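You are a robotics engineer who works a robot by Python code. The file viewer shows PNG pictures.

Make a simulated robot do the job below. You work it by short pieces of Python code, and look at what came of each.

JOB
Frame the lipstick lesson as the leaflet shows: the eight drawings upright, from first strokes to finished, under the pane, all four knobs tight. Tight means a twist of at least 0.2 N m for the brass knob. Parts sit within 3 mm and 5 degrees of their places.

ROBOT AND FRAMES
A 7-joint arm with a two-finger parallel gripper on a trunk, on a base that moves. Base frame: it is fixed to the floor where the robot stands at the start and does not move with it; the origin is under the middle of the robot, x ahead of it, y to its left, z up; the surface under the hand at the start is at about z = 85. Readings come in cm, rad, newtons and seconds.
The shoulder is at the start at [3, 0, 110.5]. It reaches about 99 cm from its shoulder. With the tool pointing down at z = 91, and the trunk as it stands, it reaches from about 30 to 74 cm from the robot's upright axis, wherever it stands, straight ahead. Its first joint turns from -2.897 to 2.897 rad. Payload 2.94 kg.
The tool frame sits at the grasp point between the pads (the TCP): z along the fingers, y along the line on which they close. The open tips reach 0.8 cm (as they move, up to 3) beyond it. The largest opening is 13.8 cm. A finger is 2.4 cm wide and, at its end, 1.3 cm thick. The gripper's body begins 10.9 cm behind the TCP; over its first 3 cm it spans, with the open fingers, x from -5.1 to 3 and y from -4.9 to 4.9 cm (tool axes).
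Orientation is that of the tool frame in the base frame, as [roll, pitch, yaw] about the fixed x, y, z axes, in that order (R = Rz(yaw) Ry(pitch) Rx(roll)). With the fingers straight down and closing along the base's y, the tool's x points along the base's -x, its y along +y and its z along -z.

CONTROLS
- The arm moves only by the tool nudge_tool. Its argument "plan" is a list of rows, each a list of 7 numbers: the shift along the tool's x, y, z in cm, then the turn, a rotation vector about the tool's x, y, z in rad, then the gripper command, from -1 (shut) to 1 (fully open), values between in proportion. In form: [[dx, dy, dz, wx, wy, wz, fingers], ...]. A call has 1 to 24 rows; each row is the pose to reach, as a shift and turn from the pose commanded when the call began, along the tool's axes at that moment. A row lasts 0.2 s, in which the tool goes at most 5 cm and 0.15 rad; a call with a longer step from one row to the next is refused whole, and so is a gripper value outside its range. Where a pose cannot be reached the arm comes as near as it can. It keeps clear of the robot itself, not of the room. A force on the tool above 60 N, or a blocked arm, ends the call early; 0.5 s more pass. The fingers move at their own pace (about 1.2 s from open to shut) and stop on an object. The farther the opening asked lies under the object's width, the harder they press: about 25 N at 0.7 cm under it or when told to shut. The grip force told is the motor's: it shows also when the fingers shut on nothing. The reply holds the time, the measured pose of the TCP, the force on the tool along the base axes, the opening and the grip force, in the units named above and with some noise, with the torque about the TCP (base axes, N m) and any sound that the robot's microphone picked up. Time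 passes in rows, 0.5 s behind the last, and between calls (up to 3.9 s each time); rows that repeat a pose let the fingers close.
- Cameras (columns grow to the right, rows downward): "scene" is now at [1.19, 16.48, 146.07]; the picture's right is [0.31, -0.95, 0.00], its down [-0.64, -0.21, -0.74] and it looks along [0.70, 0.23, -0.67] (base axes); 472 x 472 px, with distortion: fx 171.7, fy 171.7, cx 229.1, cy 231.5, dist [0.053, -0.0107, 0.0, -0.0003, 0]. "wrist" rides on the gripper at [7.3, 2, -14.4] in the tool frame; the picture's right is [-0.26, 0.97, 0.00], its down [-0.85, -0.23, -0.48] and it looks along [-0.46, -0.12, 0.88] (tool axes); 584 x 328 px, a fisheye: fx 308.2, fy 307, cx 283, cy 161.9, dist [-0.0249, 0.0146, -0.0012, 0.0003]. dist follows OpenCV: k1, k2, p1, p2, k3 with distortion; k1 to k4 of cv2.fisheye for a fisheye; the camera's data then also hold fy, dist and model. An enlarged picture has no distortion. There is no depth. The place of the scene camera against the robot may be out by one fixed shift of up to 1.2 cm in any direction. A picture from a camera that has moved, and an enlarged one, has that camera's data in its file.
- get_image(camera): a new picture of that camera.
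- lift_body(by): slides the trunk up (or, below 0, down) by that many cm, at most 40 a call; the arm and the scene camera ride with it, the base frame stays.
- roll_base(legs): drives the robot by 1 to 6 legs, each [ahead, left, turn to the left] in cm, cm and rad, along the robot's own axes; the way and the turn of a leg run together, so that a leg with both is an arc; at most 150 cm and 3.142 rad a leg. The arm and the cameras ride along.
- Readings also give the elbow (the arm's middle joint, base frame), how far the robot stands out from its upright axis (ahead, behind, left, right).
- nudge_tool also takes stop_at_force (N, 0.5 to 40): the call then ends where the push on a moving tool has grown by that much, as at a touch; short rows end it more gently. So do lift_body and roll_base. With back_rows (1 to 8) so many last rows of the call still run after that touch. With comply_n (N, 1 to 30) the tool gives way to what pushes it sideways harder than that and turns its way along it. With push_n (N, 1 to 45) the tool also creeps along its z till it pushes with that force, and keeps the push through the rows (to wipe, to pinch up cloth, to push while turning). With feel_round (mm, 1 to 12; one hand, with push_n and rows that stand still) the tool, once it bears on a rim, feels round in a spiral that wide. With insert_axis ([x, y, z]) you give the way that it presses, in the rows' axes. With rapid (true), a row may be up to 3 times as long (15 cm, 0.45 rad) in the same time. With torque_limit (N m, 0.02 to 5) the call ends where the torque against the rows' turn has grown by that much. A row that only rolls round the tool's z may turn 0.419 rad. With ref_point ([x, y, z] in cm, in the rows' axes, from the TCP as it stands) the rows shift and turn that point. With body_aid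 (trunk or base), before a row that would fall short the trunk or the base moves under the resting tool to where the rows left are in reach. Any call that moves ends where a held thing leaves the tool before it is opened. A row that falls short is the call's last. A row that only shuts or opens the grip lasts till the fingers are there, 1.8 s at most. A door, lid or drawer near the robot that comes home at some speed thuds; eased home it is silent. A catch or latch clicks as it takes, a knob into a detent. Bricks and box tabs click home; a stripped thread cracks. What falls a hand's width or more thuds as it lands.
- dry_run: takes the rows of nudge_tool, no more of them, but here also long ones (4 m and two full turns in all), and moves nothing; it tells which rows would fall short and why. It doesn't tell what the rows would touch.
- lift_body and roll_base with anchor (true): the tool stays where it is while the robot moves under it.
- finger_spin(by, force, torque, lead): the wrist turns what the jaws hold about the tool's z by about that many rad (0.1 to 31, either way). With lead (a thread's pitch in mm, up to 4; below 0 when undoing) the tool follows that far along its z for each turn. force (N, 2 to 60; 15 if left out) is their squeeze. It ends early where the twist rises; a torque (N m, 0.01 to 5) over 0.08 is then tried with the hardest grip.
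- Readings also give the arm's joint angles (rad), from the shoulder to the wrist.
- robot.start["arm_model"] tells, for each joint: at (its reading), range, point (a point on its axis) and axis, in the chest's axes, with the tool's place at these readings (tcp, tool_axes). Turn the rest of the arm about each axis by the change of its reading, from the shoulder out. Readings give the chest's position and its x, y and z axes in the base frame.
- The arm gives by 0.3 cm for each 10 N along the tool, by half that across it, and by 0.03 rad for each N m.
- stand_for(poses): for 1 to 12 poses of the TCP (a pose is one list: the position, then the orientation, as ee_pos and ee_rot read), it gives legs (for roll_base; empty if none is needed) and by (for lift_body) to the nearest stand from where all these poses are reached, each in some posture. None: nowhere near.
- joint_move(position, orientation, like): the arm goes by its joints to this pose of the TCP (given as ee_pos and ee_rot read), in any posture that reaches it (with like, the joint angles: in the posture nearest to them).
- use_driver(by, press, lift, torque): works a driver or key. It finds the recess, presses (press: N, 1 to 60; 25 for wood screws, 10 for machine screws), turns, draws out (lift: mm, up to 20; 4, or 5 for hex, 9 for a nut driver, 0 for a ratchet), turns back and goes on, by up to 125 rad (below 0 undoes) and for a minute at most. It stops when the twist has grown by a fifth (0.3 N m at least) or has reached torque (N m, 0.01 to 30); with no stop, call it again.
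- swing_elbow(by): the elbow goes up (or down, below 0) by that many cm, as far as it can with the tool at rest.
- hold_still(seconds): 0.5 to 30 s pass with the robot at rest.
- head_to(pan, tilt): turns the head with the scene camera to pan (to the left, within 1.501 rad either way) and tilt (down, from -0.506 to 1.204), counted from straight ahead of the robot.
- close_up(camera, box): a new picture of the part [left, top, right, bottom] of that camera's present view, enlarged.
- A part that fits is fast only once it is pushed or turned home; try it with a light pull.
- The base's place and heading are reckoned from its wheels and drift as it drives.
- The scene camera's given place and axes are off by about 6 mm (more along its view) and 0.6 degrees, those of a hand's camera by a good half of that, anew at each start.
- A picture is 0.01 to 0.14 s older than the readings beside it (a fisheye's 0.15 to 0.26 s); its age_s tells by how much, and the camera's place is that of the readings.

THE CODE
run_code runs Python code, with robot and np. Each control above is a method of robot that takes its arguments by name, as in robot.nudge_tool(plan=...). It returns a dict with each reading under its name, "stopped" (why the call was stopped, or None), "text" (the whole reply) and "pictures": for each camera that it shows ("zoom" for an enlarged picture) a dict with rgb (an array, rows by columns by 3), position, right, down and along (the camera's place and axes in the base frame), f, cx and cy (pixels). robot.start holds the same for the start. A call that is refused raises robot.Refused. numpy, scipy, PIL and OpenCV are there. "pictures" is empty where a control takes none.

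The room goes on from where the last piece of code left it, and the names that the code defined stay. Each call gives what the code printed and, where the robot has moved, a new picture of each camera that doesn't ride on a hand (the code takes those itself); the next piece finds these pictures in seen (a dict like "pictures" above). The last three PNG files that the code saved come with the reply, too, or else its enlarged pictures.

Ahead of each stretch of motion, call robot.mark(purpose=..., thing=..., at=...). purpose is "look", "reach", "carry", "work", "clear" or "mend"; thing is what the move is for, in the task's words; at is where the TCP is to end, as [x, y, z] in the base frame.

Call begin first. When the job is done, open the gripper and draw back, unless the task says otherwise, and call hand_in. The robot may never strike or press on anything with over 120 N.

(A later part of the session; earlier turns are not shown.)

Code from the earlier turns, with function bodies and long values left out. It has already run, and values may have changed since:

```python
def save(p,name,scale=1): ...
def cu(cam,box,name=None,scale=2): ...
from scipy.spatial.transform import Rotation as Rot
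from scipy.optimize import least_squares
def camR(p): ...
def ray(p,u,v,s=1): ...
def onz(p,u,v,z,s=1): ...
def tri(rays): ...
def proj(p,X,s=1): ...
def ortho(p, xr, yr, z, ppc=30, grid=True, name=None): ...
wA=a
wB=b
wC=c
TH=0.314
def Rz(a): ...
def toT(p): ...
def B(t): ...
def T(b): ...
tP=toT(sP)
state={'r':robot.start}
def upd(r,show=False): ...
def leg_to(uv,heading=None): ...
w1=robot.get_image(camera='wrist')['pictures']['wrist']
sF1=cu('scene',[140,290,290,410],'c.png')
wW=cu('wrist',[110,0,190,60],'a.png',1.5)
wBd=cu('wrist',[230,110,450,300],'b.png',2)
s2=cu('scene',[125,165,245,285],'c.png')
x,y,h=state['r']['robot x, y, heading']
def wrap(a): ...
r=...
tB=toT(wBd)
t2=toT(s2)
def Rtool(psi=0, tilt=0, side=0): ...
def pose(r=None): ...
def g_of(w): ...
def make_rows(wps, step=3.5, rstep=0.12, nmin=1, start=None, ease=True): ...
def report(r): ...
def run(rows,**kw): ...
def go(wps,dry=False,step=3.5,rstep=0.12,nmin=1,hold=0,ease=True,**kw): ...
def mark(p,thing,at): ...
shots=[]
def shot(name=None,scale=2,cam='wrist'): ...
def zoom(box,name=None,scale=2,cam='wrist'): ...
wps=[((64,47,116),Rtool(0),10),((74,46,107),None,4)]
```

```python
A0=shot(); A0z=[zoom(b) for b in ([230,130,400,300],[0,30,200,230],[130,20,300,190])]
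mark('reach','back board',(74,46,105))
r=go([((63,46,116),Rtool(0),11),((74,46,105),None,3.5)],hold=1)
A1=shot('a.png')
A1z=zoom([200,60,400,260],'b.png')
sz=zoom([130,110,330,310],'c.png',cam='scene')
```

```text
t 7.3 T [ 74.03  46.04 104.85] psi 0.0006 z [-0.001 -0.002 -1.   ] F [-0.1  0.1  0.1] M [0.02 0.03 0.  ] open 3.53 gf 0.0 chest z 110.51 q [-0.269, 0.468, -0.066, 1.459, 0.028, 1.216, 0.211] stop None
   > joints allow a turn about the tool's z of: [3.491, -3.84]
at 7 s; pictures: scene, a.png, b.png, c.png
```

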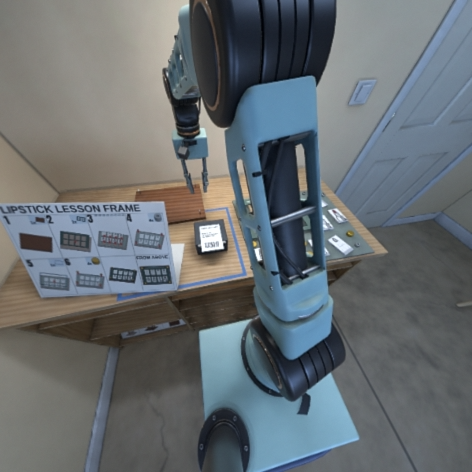

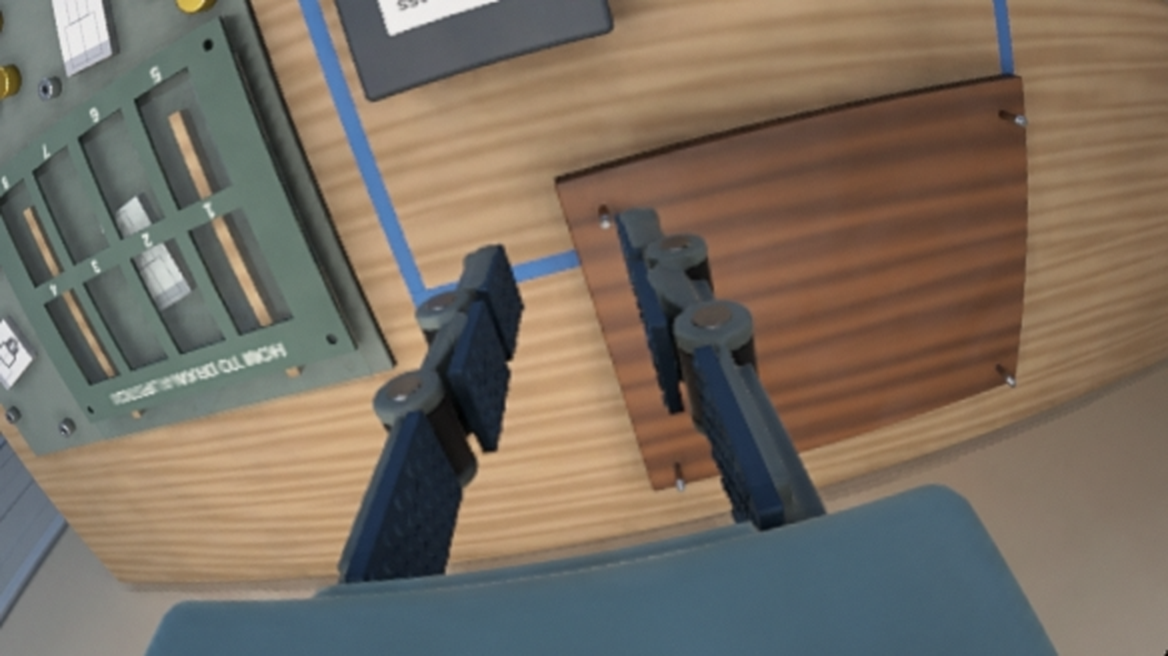

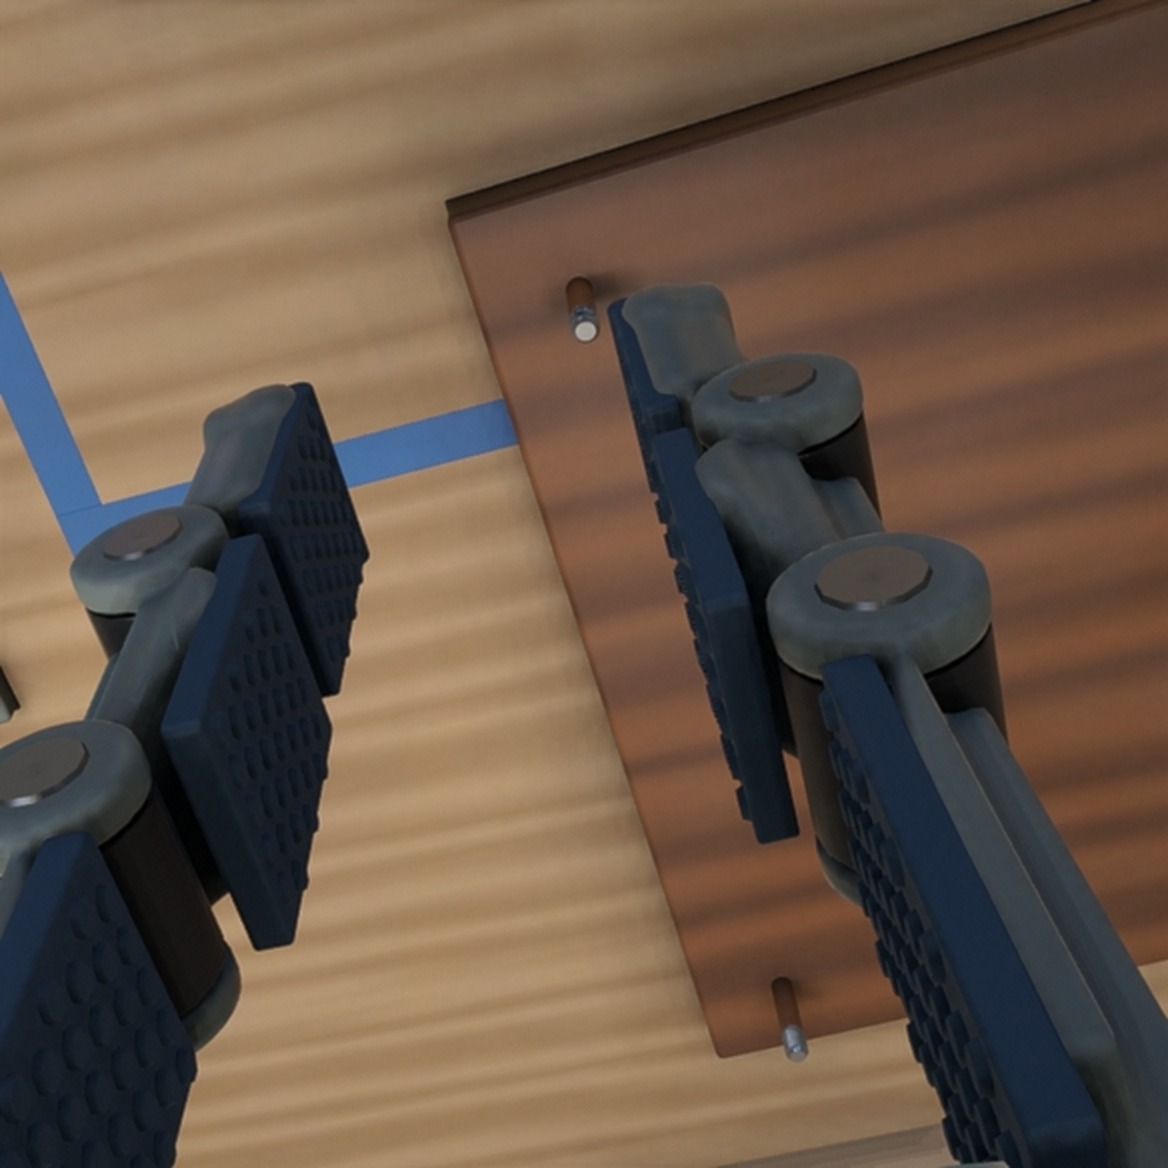

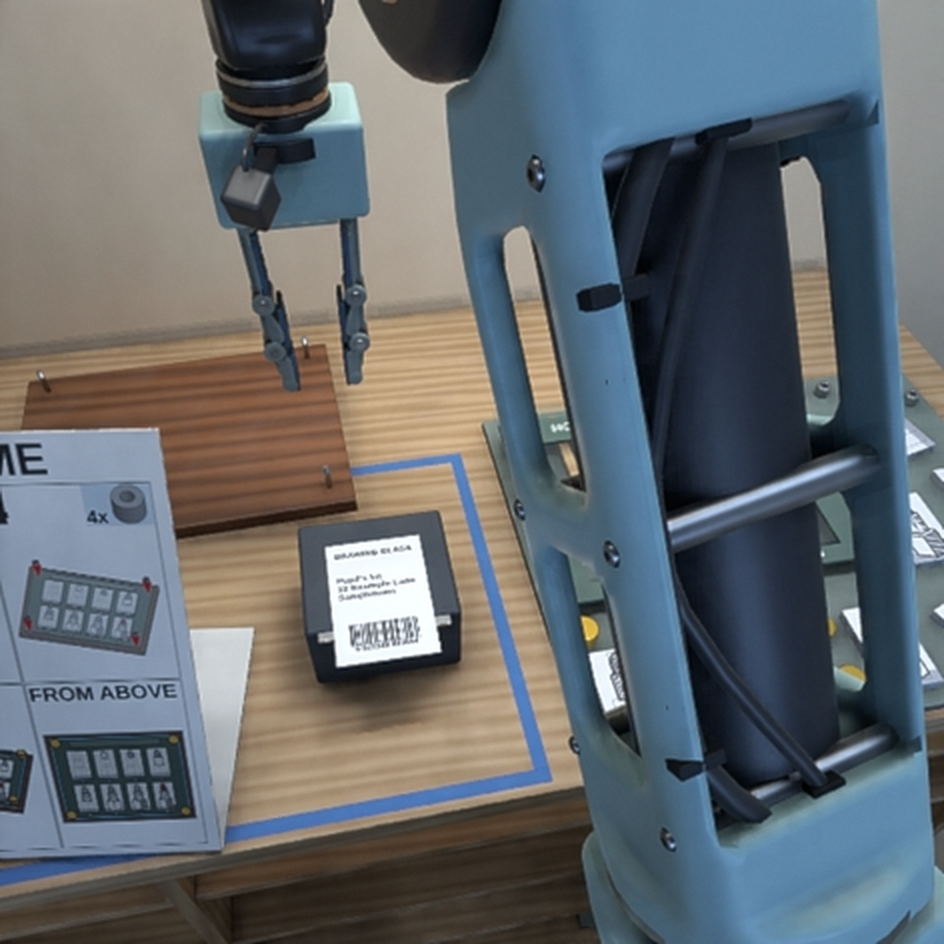

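```python
def toTool(p):
    t,R=p['tool']; q=dict(p)
    q['position']=R.T@(p['position']-t)
    for k in ('right','down','along'): q[k]=R.T@p[k]
    return q
q=toTool(A1z); print(q['position'],q['right'],q['down'],q['along'])
def onplane(p,u,v,ax,val,s=1):
    o,d=ray(p,u,v,s); return o+d*(val-o[ax])/d[ax]
for px in [(611,304),(312,386),(369,555)]:
    print([onplane(q,*px,2,z,2) for z in (2,2.5,3)])
for n,a,b in [('FR base',(190,446),(580,288)),('FR top',(187,486),(585,330)),('BR base',(327,801),(782,986)),('BR top',(329,845),(796,1053)),('board FR top',(121,414),(452,221)),('board FR bot',(121,396),(447,202)),('board BR',(293,841),(721,1057))]:
    print(n,tri([ray(tB,*a,2),ray(A1z,*b,2)]))
print('BL top',tri([ray(tB,959,714,2),ray(A1,1011,381,2)]))
print('printer BL',tri([ray(tB,175,273,2),ray(A1,611,29,2)]))
print('printer BR',tri([ray(A0,386,327,2),ray(A1,369,100,2)]))
print('tape corner',tri([ray(A0,417,421,2),ray(A1z,74,555,2)]))
print('tray BL',tri([ray(A0,399,456,2),ray(A1,393,365,2)]))
print('mat hole FL',tri([ray(A0,266,259,2),ray(A1,208,45,2)]))
print('mat hole BL',tri([ray(A0,359,443,2),ray(A1,331,339,2)]))
```

```text
[  7.42    2.071 -14.356] [-0.262  0.965  0.   ] [-0.847 -0.23  -0.479] [-0.462 -0.126  0.878]
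[array([1.797, 1.969, 2.   ]), array([1.625, 1.965, 2.5  ]), array([1.453, 1.962, 3.   ])]
[array([ 1.748, -1.315,  2.   ]), array([ 1.575, -1.418,  2.5  ]), array([ 1.401, -1.522,  3.   ])]
[array([-0.35 , -1.322,  2.   ]), array([-0.587, -1.425,  2.5  ]), array([-0.825, -1.529,  3.   ])]
FR base (array([77.713, 47.161, 85.014]), [0.167, 0.167])
FR top (array([77.676, 47.147, 87.847]), [0.139, 0.139])
BR base (array([97.863, 47.982, 85.497]), [0.143, 0.143])
BR top (array([97.742, 47.957, 88.125]), [0.121, 0.121])
board FR top (array([75.651, 44.881, 84.842]), [0.14, 0.14])
board FR bot (array([75.566, 44.78 , 83.542]), [0.129, 0.129])
board BR (array([99.552, 45.928, 85.919]), [0.141, 0.141])
BL top (array([97.133, 75.443, 87.547]), [0.094, 0.094])
printer BL (array([67.456, 49.772, 91.006]), [0.104, 0.104])
printer BR (array([67.43 , 38.   , 90.408]), [0.05, 0.05])
tape corner (array([82.256, 32.935, 82.016]), [0.126, 0.126])
tray BL (array([85.577, 29.743, 82.986]), [0.245, 0.245])
mat hole FL (array([60.398, 27.495, 85.602]), [0.162, 0.162])
mat hole BL (array([81.498, 27.329, 85.062]), [0.167, 0.167])
at 7 s; pictures: none, as the robot has not moved
```

```python
for i in range(4):
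    p=robot.get_image(camera='wrist'); w=p['pictures']['wrist']; print(w['position'],np.round(w['right'],4).tolist(),np.round(w['along'],4).tolist(),list(p.keys()))
A1a=zoom([20,0,220,200],'a.png')
A1b=zoom([400,20,584,204],'b.png')
save(A0z[1],'c.png',2)
```

```text
[ 48.5   66.35 119.21] [-0.0492, 0.9988, -0.0022] [0.4776, 0.0215, -0.8783] ['stopped', 'text', 'taken', 'pictures']
[ 48.5   66.35 119.21] [-0.0492, 0.9988, -0.0022] [0.4776, 0.0215, -0.8783] ['stopped', 'text', 'taken', 'pictures']
[ 48.5   66.35 119.21] [-0.0492, 0.9988, -0.0022] [0.4776, 0.0215, -0.8783] ['stopped', 'text', 'taken', 'pictures']
[ 48.5   66.35 119.21] [-0.0492, 0.9988, -0.0022] [0.4776, 0.0215, -0.8783] ['stopped', 'text', 'taken', 'pictures']
at 7 s; pictures: a.png, b.png, c.png
```

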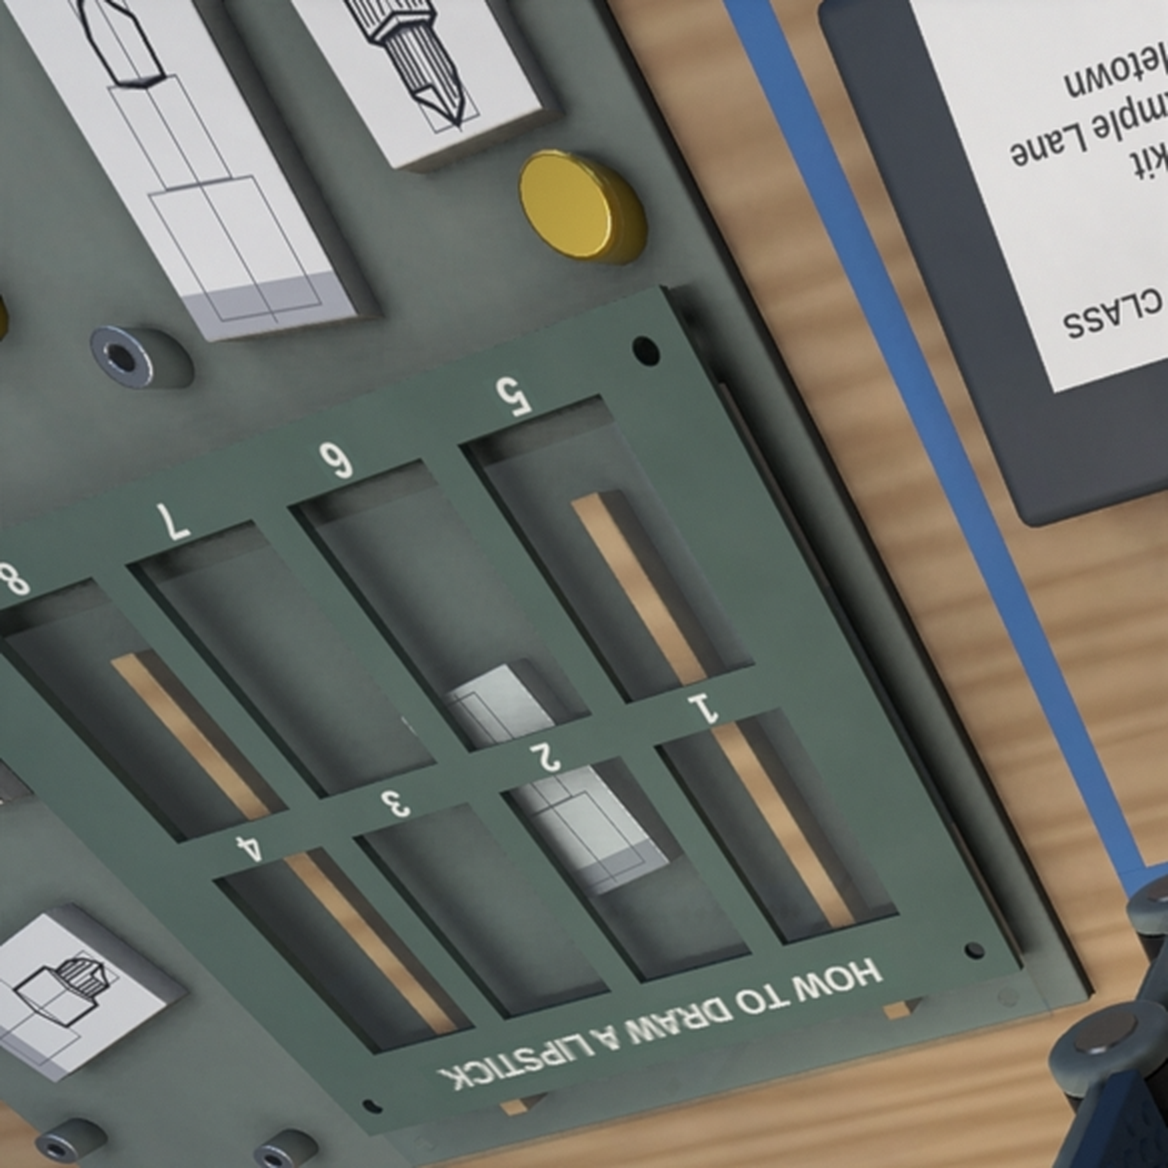

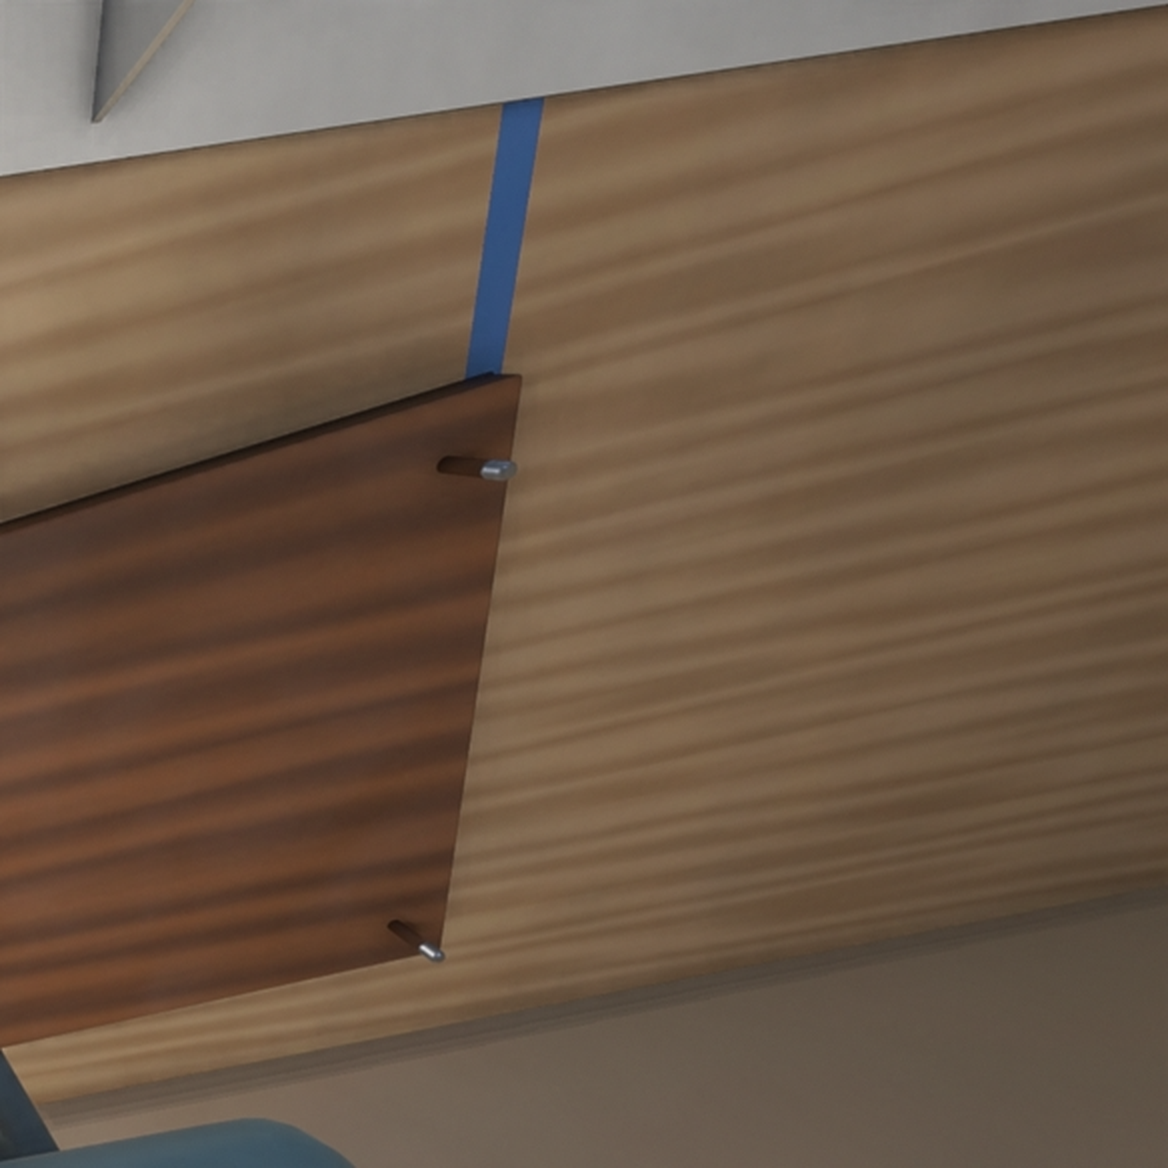

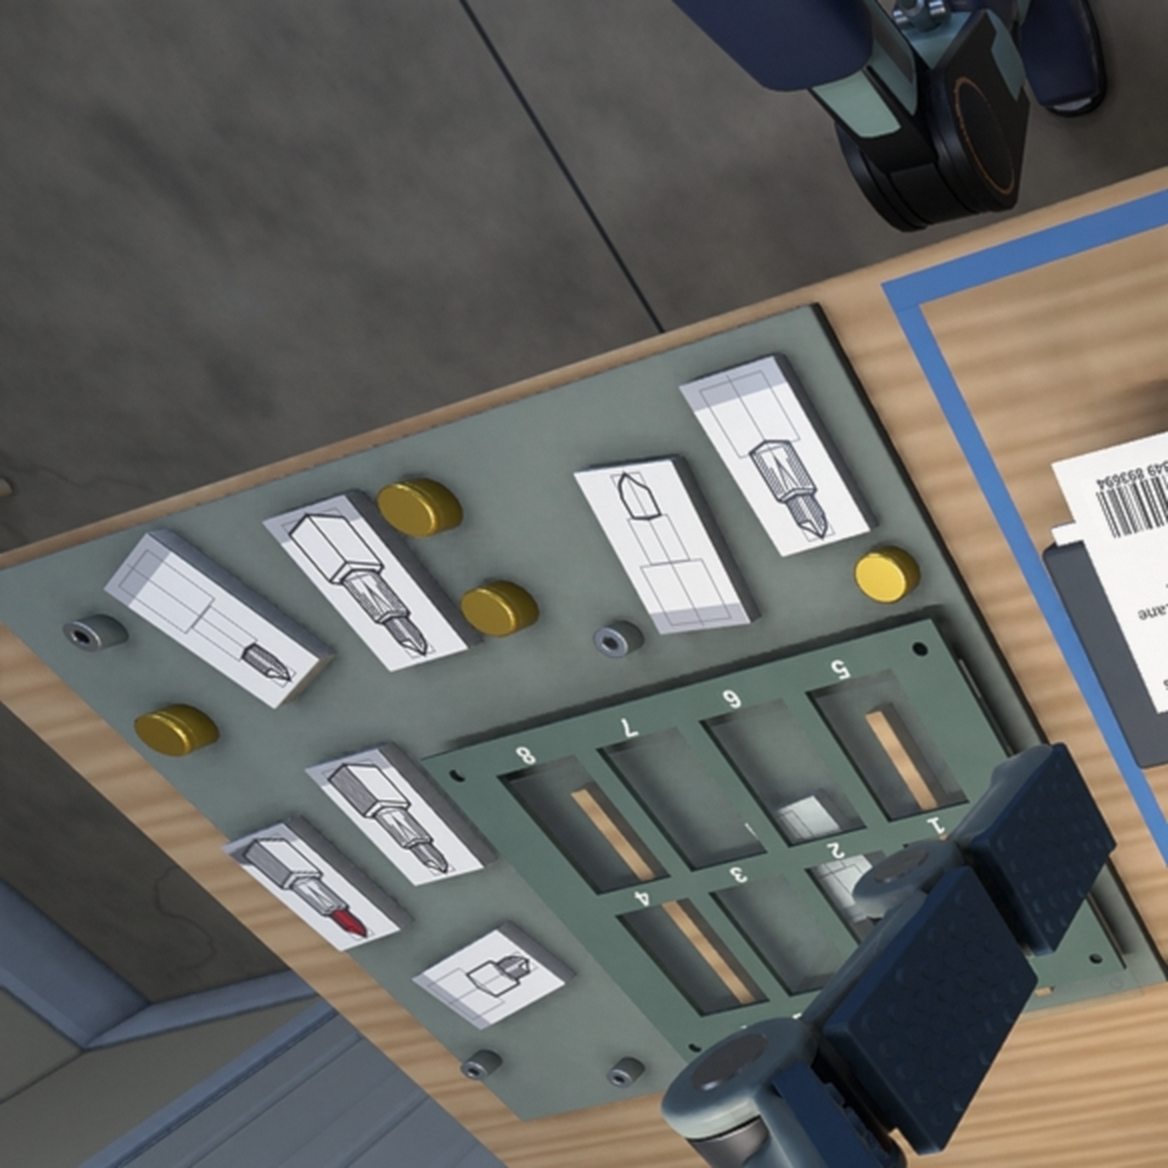

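```python
OBS=[]  # (picture, session, name, u, v, scale)
ZG={}
def ob(p,ses,s=2,**pts):
    for n,(u,v) in pts.items(): OBS.append((p,ses,n,(u+0.5)/s-0.5,(v+0.5)/s-0.5))
twA,twB,twC,twW=toT(wA),toT(wB),toT(wC),toT(wW)
ob(twA,0,mhFR=(157,373),mhBR=(564,921),mFR=(80,357),w8FR=(244,351),w8FL=(435,247),w8BL=(597,497),w8BR=(415,590),w4FR=(445,632),w4FL=(627,542),w4BL=(768,759),w4BR=(594,839),
   w7FR=(485,218),w7FL=(690,106),w7BL=(842,374),w7BR=(648,472),w3FR=(676,517),w3BL=(1001,651),w3BR=(815,738),w6FR=(743,75),w6BL=(1102,241),w6BR=(893,346),w2FL=(1128,293),w2BR=(1051,629),
   sp1=(347,1047),sp2=(27,1103),c4a=(133,743),c4b=(261,840),c4c=(55,997))
ob(twB,0,mhFL=(487,495),mFL=(518,428),c5TR=(225,396),c5TL=(402,293),c5BR=(103,122),c2BR=(141,550),w6FR=(45,763),w2BL=(417,1106),w6BL=(309,886),w6BR=(156,964),w2FL=(329,924),w1BR=(457,1086),w5FL=(423,553))
ob(twC,0,sFRt=(541,599),sBRt=(601,973),sFRb=(469,577),sBRb=(540,939))
ob(A0z[1],1,mhFL=(920,649),mhFR=(457,775),mhBL=(1095,958),mhBR=(694,1048),mFL=(932,619),w5FR=(806,692),w5BL=(968,802),w5BR=(884,825),w6FR=(699,720),w6BL=(864,829),w7FR=(596,748),w8FR=(497,775),w8BR=(599,894),w8BL=(668,876),w7BR=(692,870),w7BL=(766,852),w4FR=(615,915),w4BR=(700,1015),w4BL=(768,1001),w3BR=(791,996),
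   c5TR=(783,556),c5TL=(870,531),c5BR=(680,385),c2BR=(749,623),c4a=(497,928),c4b=(565,982),c4c=(481,1028),tapeFR=(883,285),tapeFRi=(920,304),sp1=(620,1076),sp2=(474,1069),sp3=(610,642))
ob(tB,1,sFRb=(190,446),sFRt=(187,486),sBRb=(327,801),sBRt=(329,845),sBLb=(934,672),sBLt=(959,714),bFR=(121,414),bBR=(293,841),bBL=(987,696))
ob(twW,1,1.5,tapeFR=(316,485),tapeFRi=(405,535))
ob(A0,1,tapeBR=(417,421))
ob(A1z,1,sFRb=(580,288),sFRt=(585,330),sBRb=(782,986),sBRt=(796,1053),bFR=(452,221),bBR=(721,1057),tapeBRi=(102,504))
ob(A1b,1,sFLb=(445,465),sFLt=(510,469),sBLb=(394,925),sBLt=(440,957))
ob(A1a,1,mhFL=(646,350),mhBL=(974,950),mhBR=(372,1106),mFL=(660,286),w5FR=(457,445),w5FL=(600,394),w5BL=(755,663),w5BR=(625,704),w6FR=(288,507),w6BL=(591,716),w6BR=(471,752),w7FR=(127,566),w7BL=(437,763),w7BR=(321,799),w8BL=(288,810),w8BR=(181,844),
   w1BL=(900,914),w1BR=(783,945),w2BL=(751,954),w2BR=(643,983),w3BL=(611,991),w3BR=(507,1019),w4BL=(474,1027),w4BR=(375,1054),w4FR=(212,880),w3FR=(353,838),c5TR=(393,168),c5TL=(544,108),c2BR=(357,316),c4a=(53,910),c4b=(168,1003),c4c=(57,1080),sp3=(121,358),sp1=(272,1156),sp2=(54,1146))
def zgroup(n):
    if n in ZG: return ZG[n]
    if n[0] in 'mw': return 'mat'
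    if n[0]=='c': return 'card'
    if n.startswith('sp'): return 'sp'
    if n[0]=='s' and n[-1]=='t': return 'studtop'
    if (n[0]=='s' and n[-1]=='b') or n[0]=='b': return 'board'
    if n.startswith('tape'): return 'table'
    return n
CAL={'dr':np.zeros(3),'dt':np.zeros(3),'k':1.0}
NOM_R=None
def corr(p,cal=None):
    cal=cal or CAL
    q=dict(p); R=camR(p); R2=R@Rot.from_rotvec(cal['dr']).as_matrix()
    q['position']=np.array(p['position'])+R@cal['dt']; q['right'],q['down'],q['along']=R2.T
    q['f']=p['f']*cal['k']
    if 'fy' in p: q['fy']=p['fy']*cal['k']
    return q
def ba(OBS,freek=False,sig_st=(0.04,0.0012),extra=None,verbose=True,zfix=None):
    names=sorted({o[2] for o in OBS}); groups=sorted({zgroup(n) for n in names})
    stk=lambda o:(o[1],)+tuple(np.round(o[0]['position'],2))
    sts=sorted({stk(o) for o in OBS}); sess=sorted({o[1] for o in OBS}-{1})
    ni={n:i for i,n in enumerate(names)};gi={g:i for i,g in enumerate(groups)};si={s:i for i,s in enumerate(sts)}
    xy=np.zeros((len(names),2))
    for o in OBS: xy[ni[o[2]]]=onz(o[0],o[3],o[4],86)[:2]
    pn=np.array([ni[o[2]] for o in OBS]);pg=np.array([gi[zgroup(o[2])] for o in OBS]);ps=np.array([si[stk(o)] for o in OBS]);pse=np.array([-1 if o[1]==1 else sess.index(o[1]) for o in OBS])
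    Rc=np.array([camR(o[0]) for o in OBS]);Pc=np.array([o[0]['position'] for o in OBS])
    D=np.array([camR(o[0]).T@ray(o[0],o[3],o[4])[1] for o in OBS]);sg=np.array([0.0006 if 'model' not in o[0] else 0.002 for o in OBS])
    x0=np.r_[np.zeros(7),xy.ravel(),np.full(len(groups),86.),np.zeros(6*len(sts)),np.zeros(3*len(sess))]
    def un(x):
        i=7;xy=x[i:i+2*len(names)].reshape(-1,2);i+=2*len(names);z=x[i:i+len(groups)];i+=len(groups);st=x[i:i+6*len(sts)].reshape(-1,6);i+=6*len(sts)
        return x[:3],x[3:6],x[6],xy,z,st,x[i:].reshape(-1,3)
    def res(x,split=False):
        dr,dt,k,xy,z,st,se=un(x)
        X=np.c_[xy[pn],z[pg]]
        se2=np.vstack([se,np.zeros((1,3))])[pse]
        c0=np.array([70,30]);d=X[:,:2]-c0;cs,sn=np.cos(se2[:,2]),np.sin(se2[:,2])
        X=np.c_[c0[0]+cs*d[:,0]-sn*d[:,1]+se2[:,0],c0[1]+sn*d[:,0]+cs*d[:,1]+se2[:,1],X[:,2]]
        c=np.einsum('nji,nj->ni',Rc,X-Pc)-dt-st[ps,3:]
        c=Rot.from_rotvec(dr+st[ps,:3]).inv().apply(c)
        c[:,:2]*=(1+k); c/=np.linalg.norm(c,axis=1)[:,None]
        e=(c-D)/sg[:,None]
        if split: return e
        e=e/np.sqrt(1+ (e**2).sum(1)/9)[:,None]**0.5
        pr=[dr/0.006,dt/0.35,[k/(0.01 if freek else 1e-5)],(st[:,:3]/sig_st[1]).ravel(),(st[:,3:]/sig_st[0]).ravel(),se.ravel()/3]
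        if extra: pr.append(extra(dr,dt,k))
        if zfix: pr.append([(z[gi[g]]-v)/s for g,(v,s) in zfix.items()])
        return np.r_[e.ravel(),np.concatenate(pr)]
    sol=least_squares(res,x0,x_scale='jac')
    dr,dt,k,xy,z,st,se=un(sol.x); e=np.linalg.norm(res(sol.x,True),axis=1)
    cov=np.linalg.pinv(sol.jac.T@sol.jac); sd=np.sqrt(np.diag(cov))
    if verbose:
        print('rms',np.sqrt((e**2).mean()).round(2),'dr',dr.round(4).tolist(),'+-',sd[:3].round(4).tolist(),'dt',dt,'+-',sd[3:6],'k',round(k,4),sd[6].round(4))
        print({g:round(float(v),2) for g,v in zip(groups,z)}); print('sessions',se); print('stations',np.round(st,4).tolist() if len(st)<6 else np.abs(st).max(0))
        print('worst',[(OBS[i][2],OBS[i][1],e[i].round(1)) for i in np.argsort(-e)[:5]])
    return dict(dr=dr,dt=dt,k=1+k),{n:np.r_[xy[ni[n]],z[gi[zgroup(n)]]] for n in names}
cal,PT=ba(OBS)
cal2,PT2=ba(OBS,freek=True)
for n in ['mhFL','mhFR','mhBL','mhBR','sFRb','sFRt','sBRb','sBRt','sBLb','sBLt','sFLb','sFLt','bFR','bBR','tapeFR']: print(n,PT[n],PT2[n])
```

```text
rms 1.25 dr [-0.0015, 0.0034, -0.0112] +- [0.0013, 0.0017, 0.0029] dt [0.007 0.026 0.029] +- [0.35 0.35 0.35] k -0.0 0.0
{'board': 84.84, 'card': 85.11, 'mat': 86.08, 'sp': 85.39, 'studtop': 87.59, 'table': 115.61}
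sessions [[-0.365  0.388 -0.006]]
stations [[-0.0005, 0.0015, 0.0008, -0.0, 0.0068, -0.0125], [-0.0008, 0.0001, 0.0002, 0.0313, -0.0478, 0.0429], [0.0012, -0.0015, -0.0014, -0.0312, 0.0413, -0.03]]
worst [('w5BR', 1, np.float64(5.8)), ('c4a', 1, np.float64(4.4)), ('w6BL', 1, np.float64(3.8)), ('w8BL', 1, np.float64(2.4)), ('sp1', 1, np.float64(2.3))]
rms 1.25 dr [-0.0007, 0.0035, -0.0114] +- [0.0036, 0.0017, 0.003] dt [0.007 0.027 0.029] +- [0.35 0.35 0.35] k -0.0018 0.007
{'board': 84.84, 'card': 85.12, 'mat': 86.08, 'sp': 85.39, 'studtop': 87.6, 'table': 116.66}
sessions [[-0.349  0.466 -0.007]]
stations [[-0.0005, 0.0014, 0.0008, -0.0, 0.0068, -0.0124], [-0.0008, 0.0002, 0.0002, 0.0317, -0.0475, 0.0428], [0.0012, -0.0015, -0.0014, -0.0316, 0.041, -0.03]]
worst [('w5BR', 1, np.float64(5.8)), ('c4a', 1, np.float64(4.4)), ('w6BL', 1, np.float64(3.8)), ('w8BL', 1, np.float64(2.4)), ('sp1', 1, np.float64(2.3))]
mhFL [60.767 27.659 86.076] [60.712 27.645 86.079]
mhFR [61.441 -0.124 86.076] [61.389 -0.17  86.079]
mhBL [81.409 28.132 86.076] [81.372 28.127 86.079]
mhBR [82.102  0.363 86.076] [82.068  0.328 86.079]
sFRb [77.929 47.23  84.836] [77.886 47.248 84.838]
sFRt [77.906 47.22  87.594] [77.868 47.236 87.595]
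sBRb [98.664 48.247 84.836] [98.638 48.272 84.838]
sBRt [98.446 48.221 87.594] [98.424 48.245 87.595]
sBLb [97.255 76.006 84.836] [97.226 76.066 84.838]
sBLt [97.072 75.92  87.594] [97.048 75.979 87.595]
sFLb [76.58  74.913 84.836] [76.533 74.966 84.838]
sFLt [76.452 74.857 87.594] [76.409 74.91  87.595]
bFR [75.803 44.933 84.836] [75.758 44.947 84.838]
bBR [100.859  46.123  84.836] [100.835  46.147  84.838]
tapeFR [ 48.005  49.171 115.613] [ 48.073  49.701 116.657]
at 7 s; pictures: none, as the robot has not moved
```

```python
CAL=cal
q=toTool(corr(A1z))
print([onplane(q,*px,2,2.95,2) for px in [(611,304),(312,386),(369,555)]])
mark('reach','back board',(78.2,47.0,88.3))
r=go([((78.2,47.0,97),Rtool(0),2.5),((78.2,47.0,91.3),None,2.2)],hold=1)
A2=shot('a.png'); A2z=zoom([230,70,350,190],'b.png'); A2a=zoom([0,0,200,200]); A2b=zoom([384,0,584,200])
```

```text
[array([1.42 , 1.981, 2.95 ]), array([ 1.325, -1.493,  2.95 ]), array([-0.895, -1.475,  2.95 ])]
t 9.3 T [78.13 46.87 91.34] psi -0.0034 z [ 0.003 -0.001 -1.   ] F [-0.6  0.5  0.1] M [-0.03  0.01 -0.01] open 2.16 gf 0.0 chest z 110.51 q [-0.258, 0.723, -0.056, 1.438, 0.04, 0.979, 0.206] stop None
   > joints allow a turn about the tool's z of: [3.316, -3.84]
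at 9 s; pictures: scene, a.png, b.png
```

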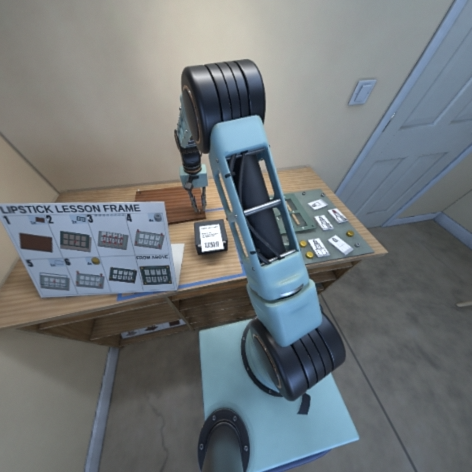

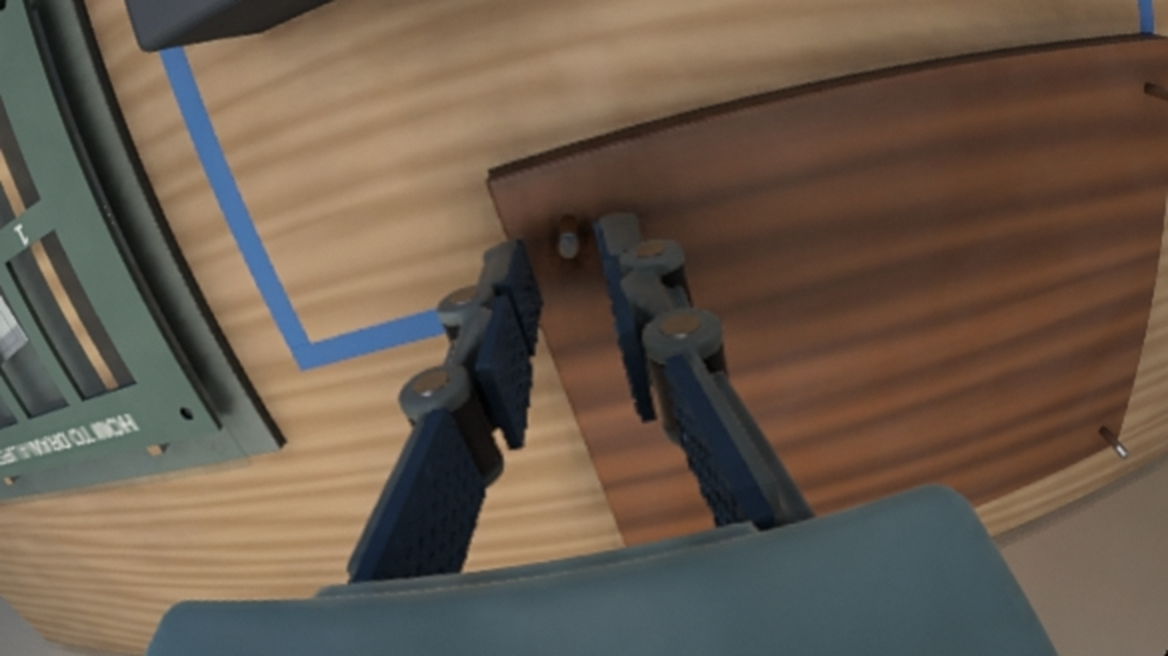

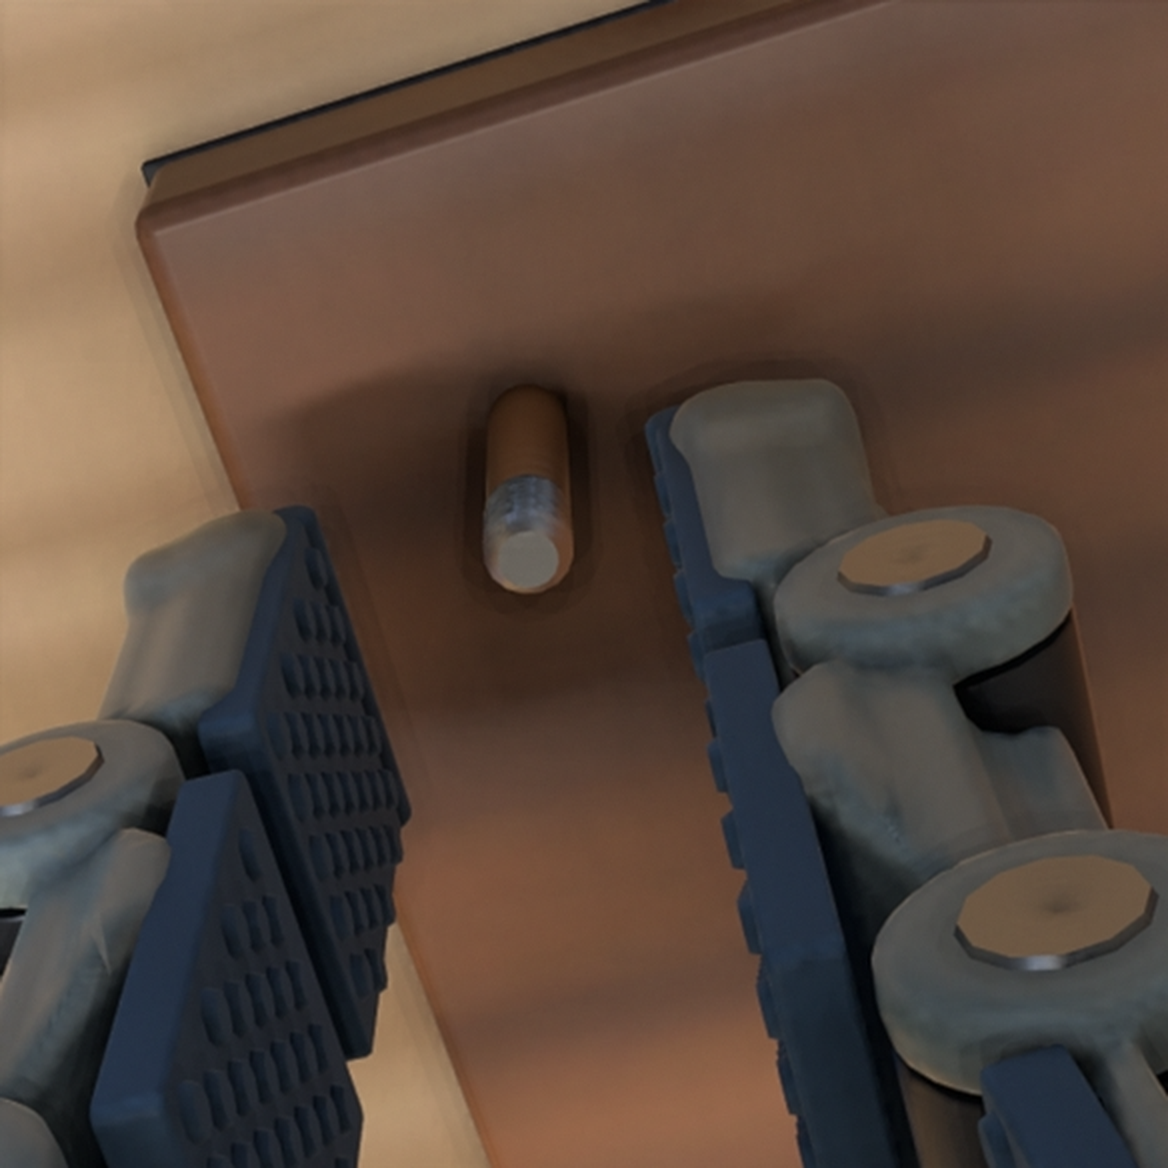

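```python
r=go([((78.2,47.0,87.0),Rtool(0))],step=0.4,ease=False,stop_at_force=3)
A3z=zoom([230,70,350,190],'b.png')
save(A2a,'a.png',2)
```

```text
t 11.2 T [78.13 46.93 89.44] psi -0.0034 z [ 0.003 -0.001 -1.   ] F [-0.7  0.5  1.6] M [ 0.03  0.01 -0.03] open 2.16 gf 0.1 chest z 110.5 q [-0.257, 0.754, -0.054, 1.443, 0.042, 0.942, 0.206] stop stopped in row 7: the force on the tool changed by as much as was asked; the commanded pose now lies on the row's line, as far along as the tool got
   > joints allow a turn about the tool's z of: [3.316, -3.84]
   > stopped in row 7: the force on the tool changed by as much as was asked; the commanded pose now lies on the row's line, as far along as the tool got
at 11 s; pictures: scene, b.png, a.png
```

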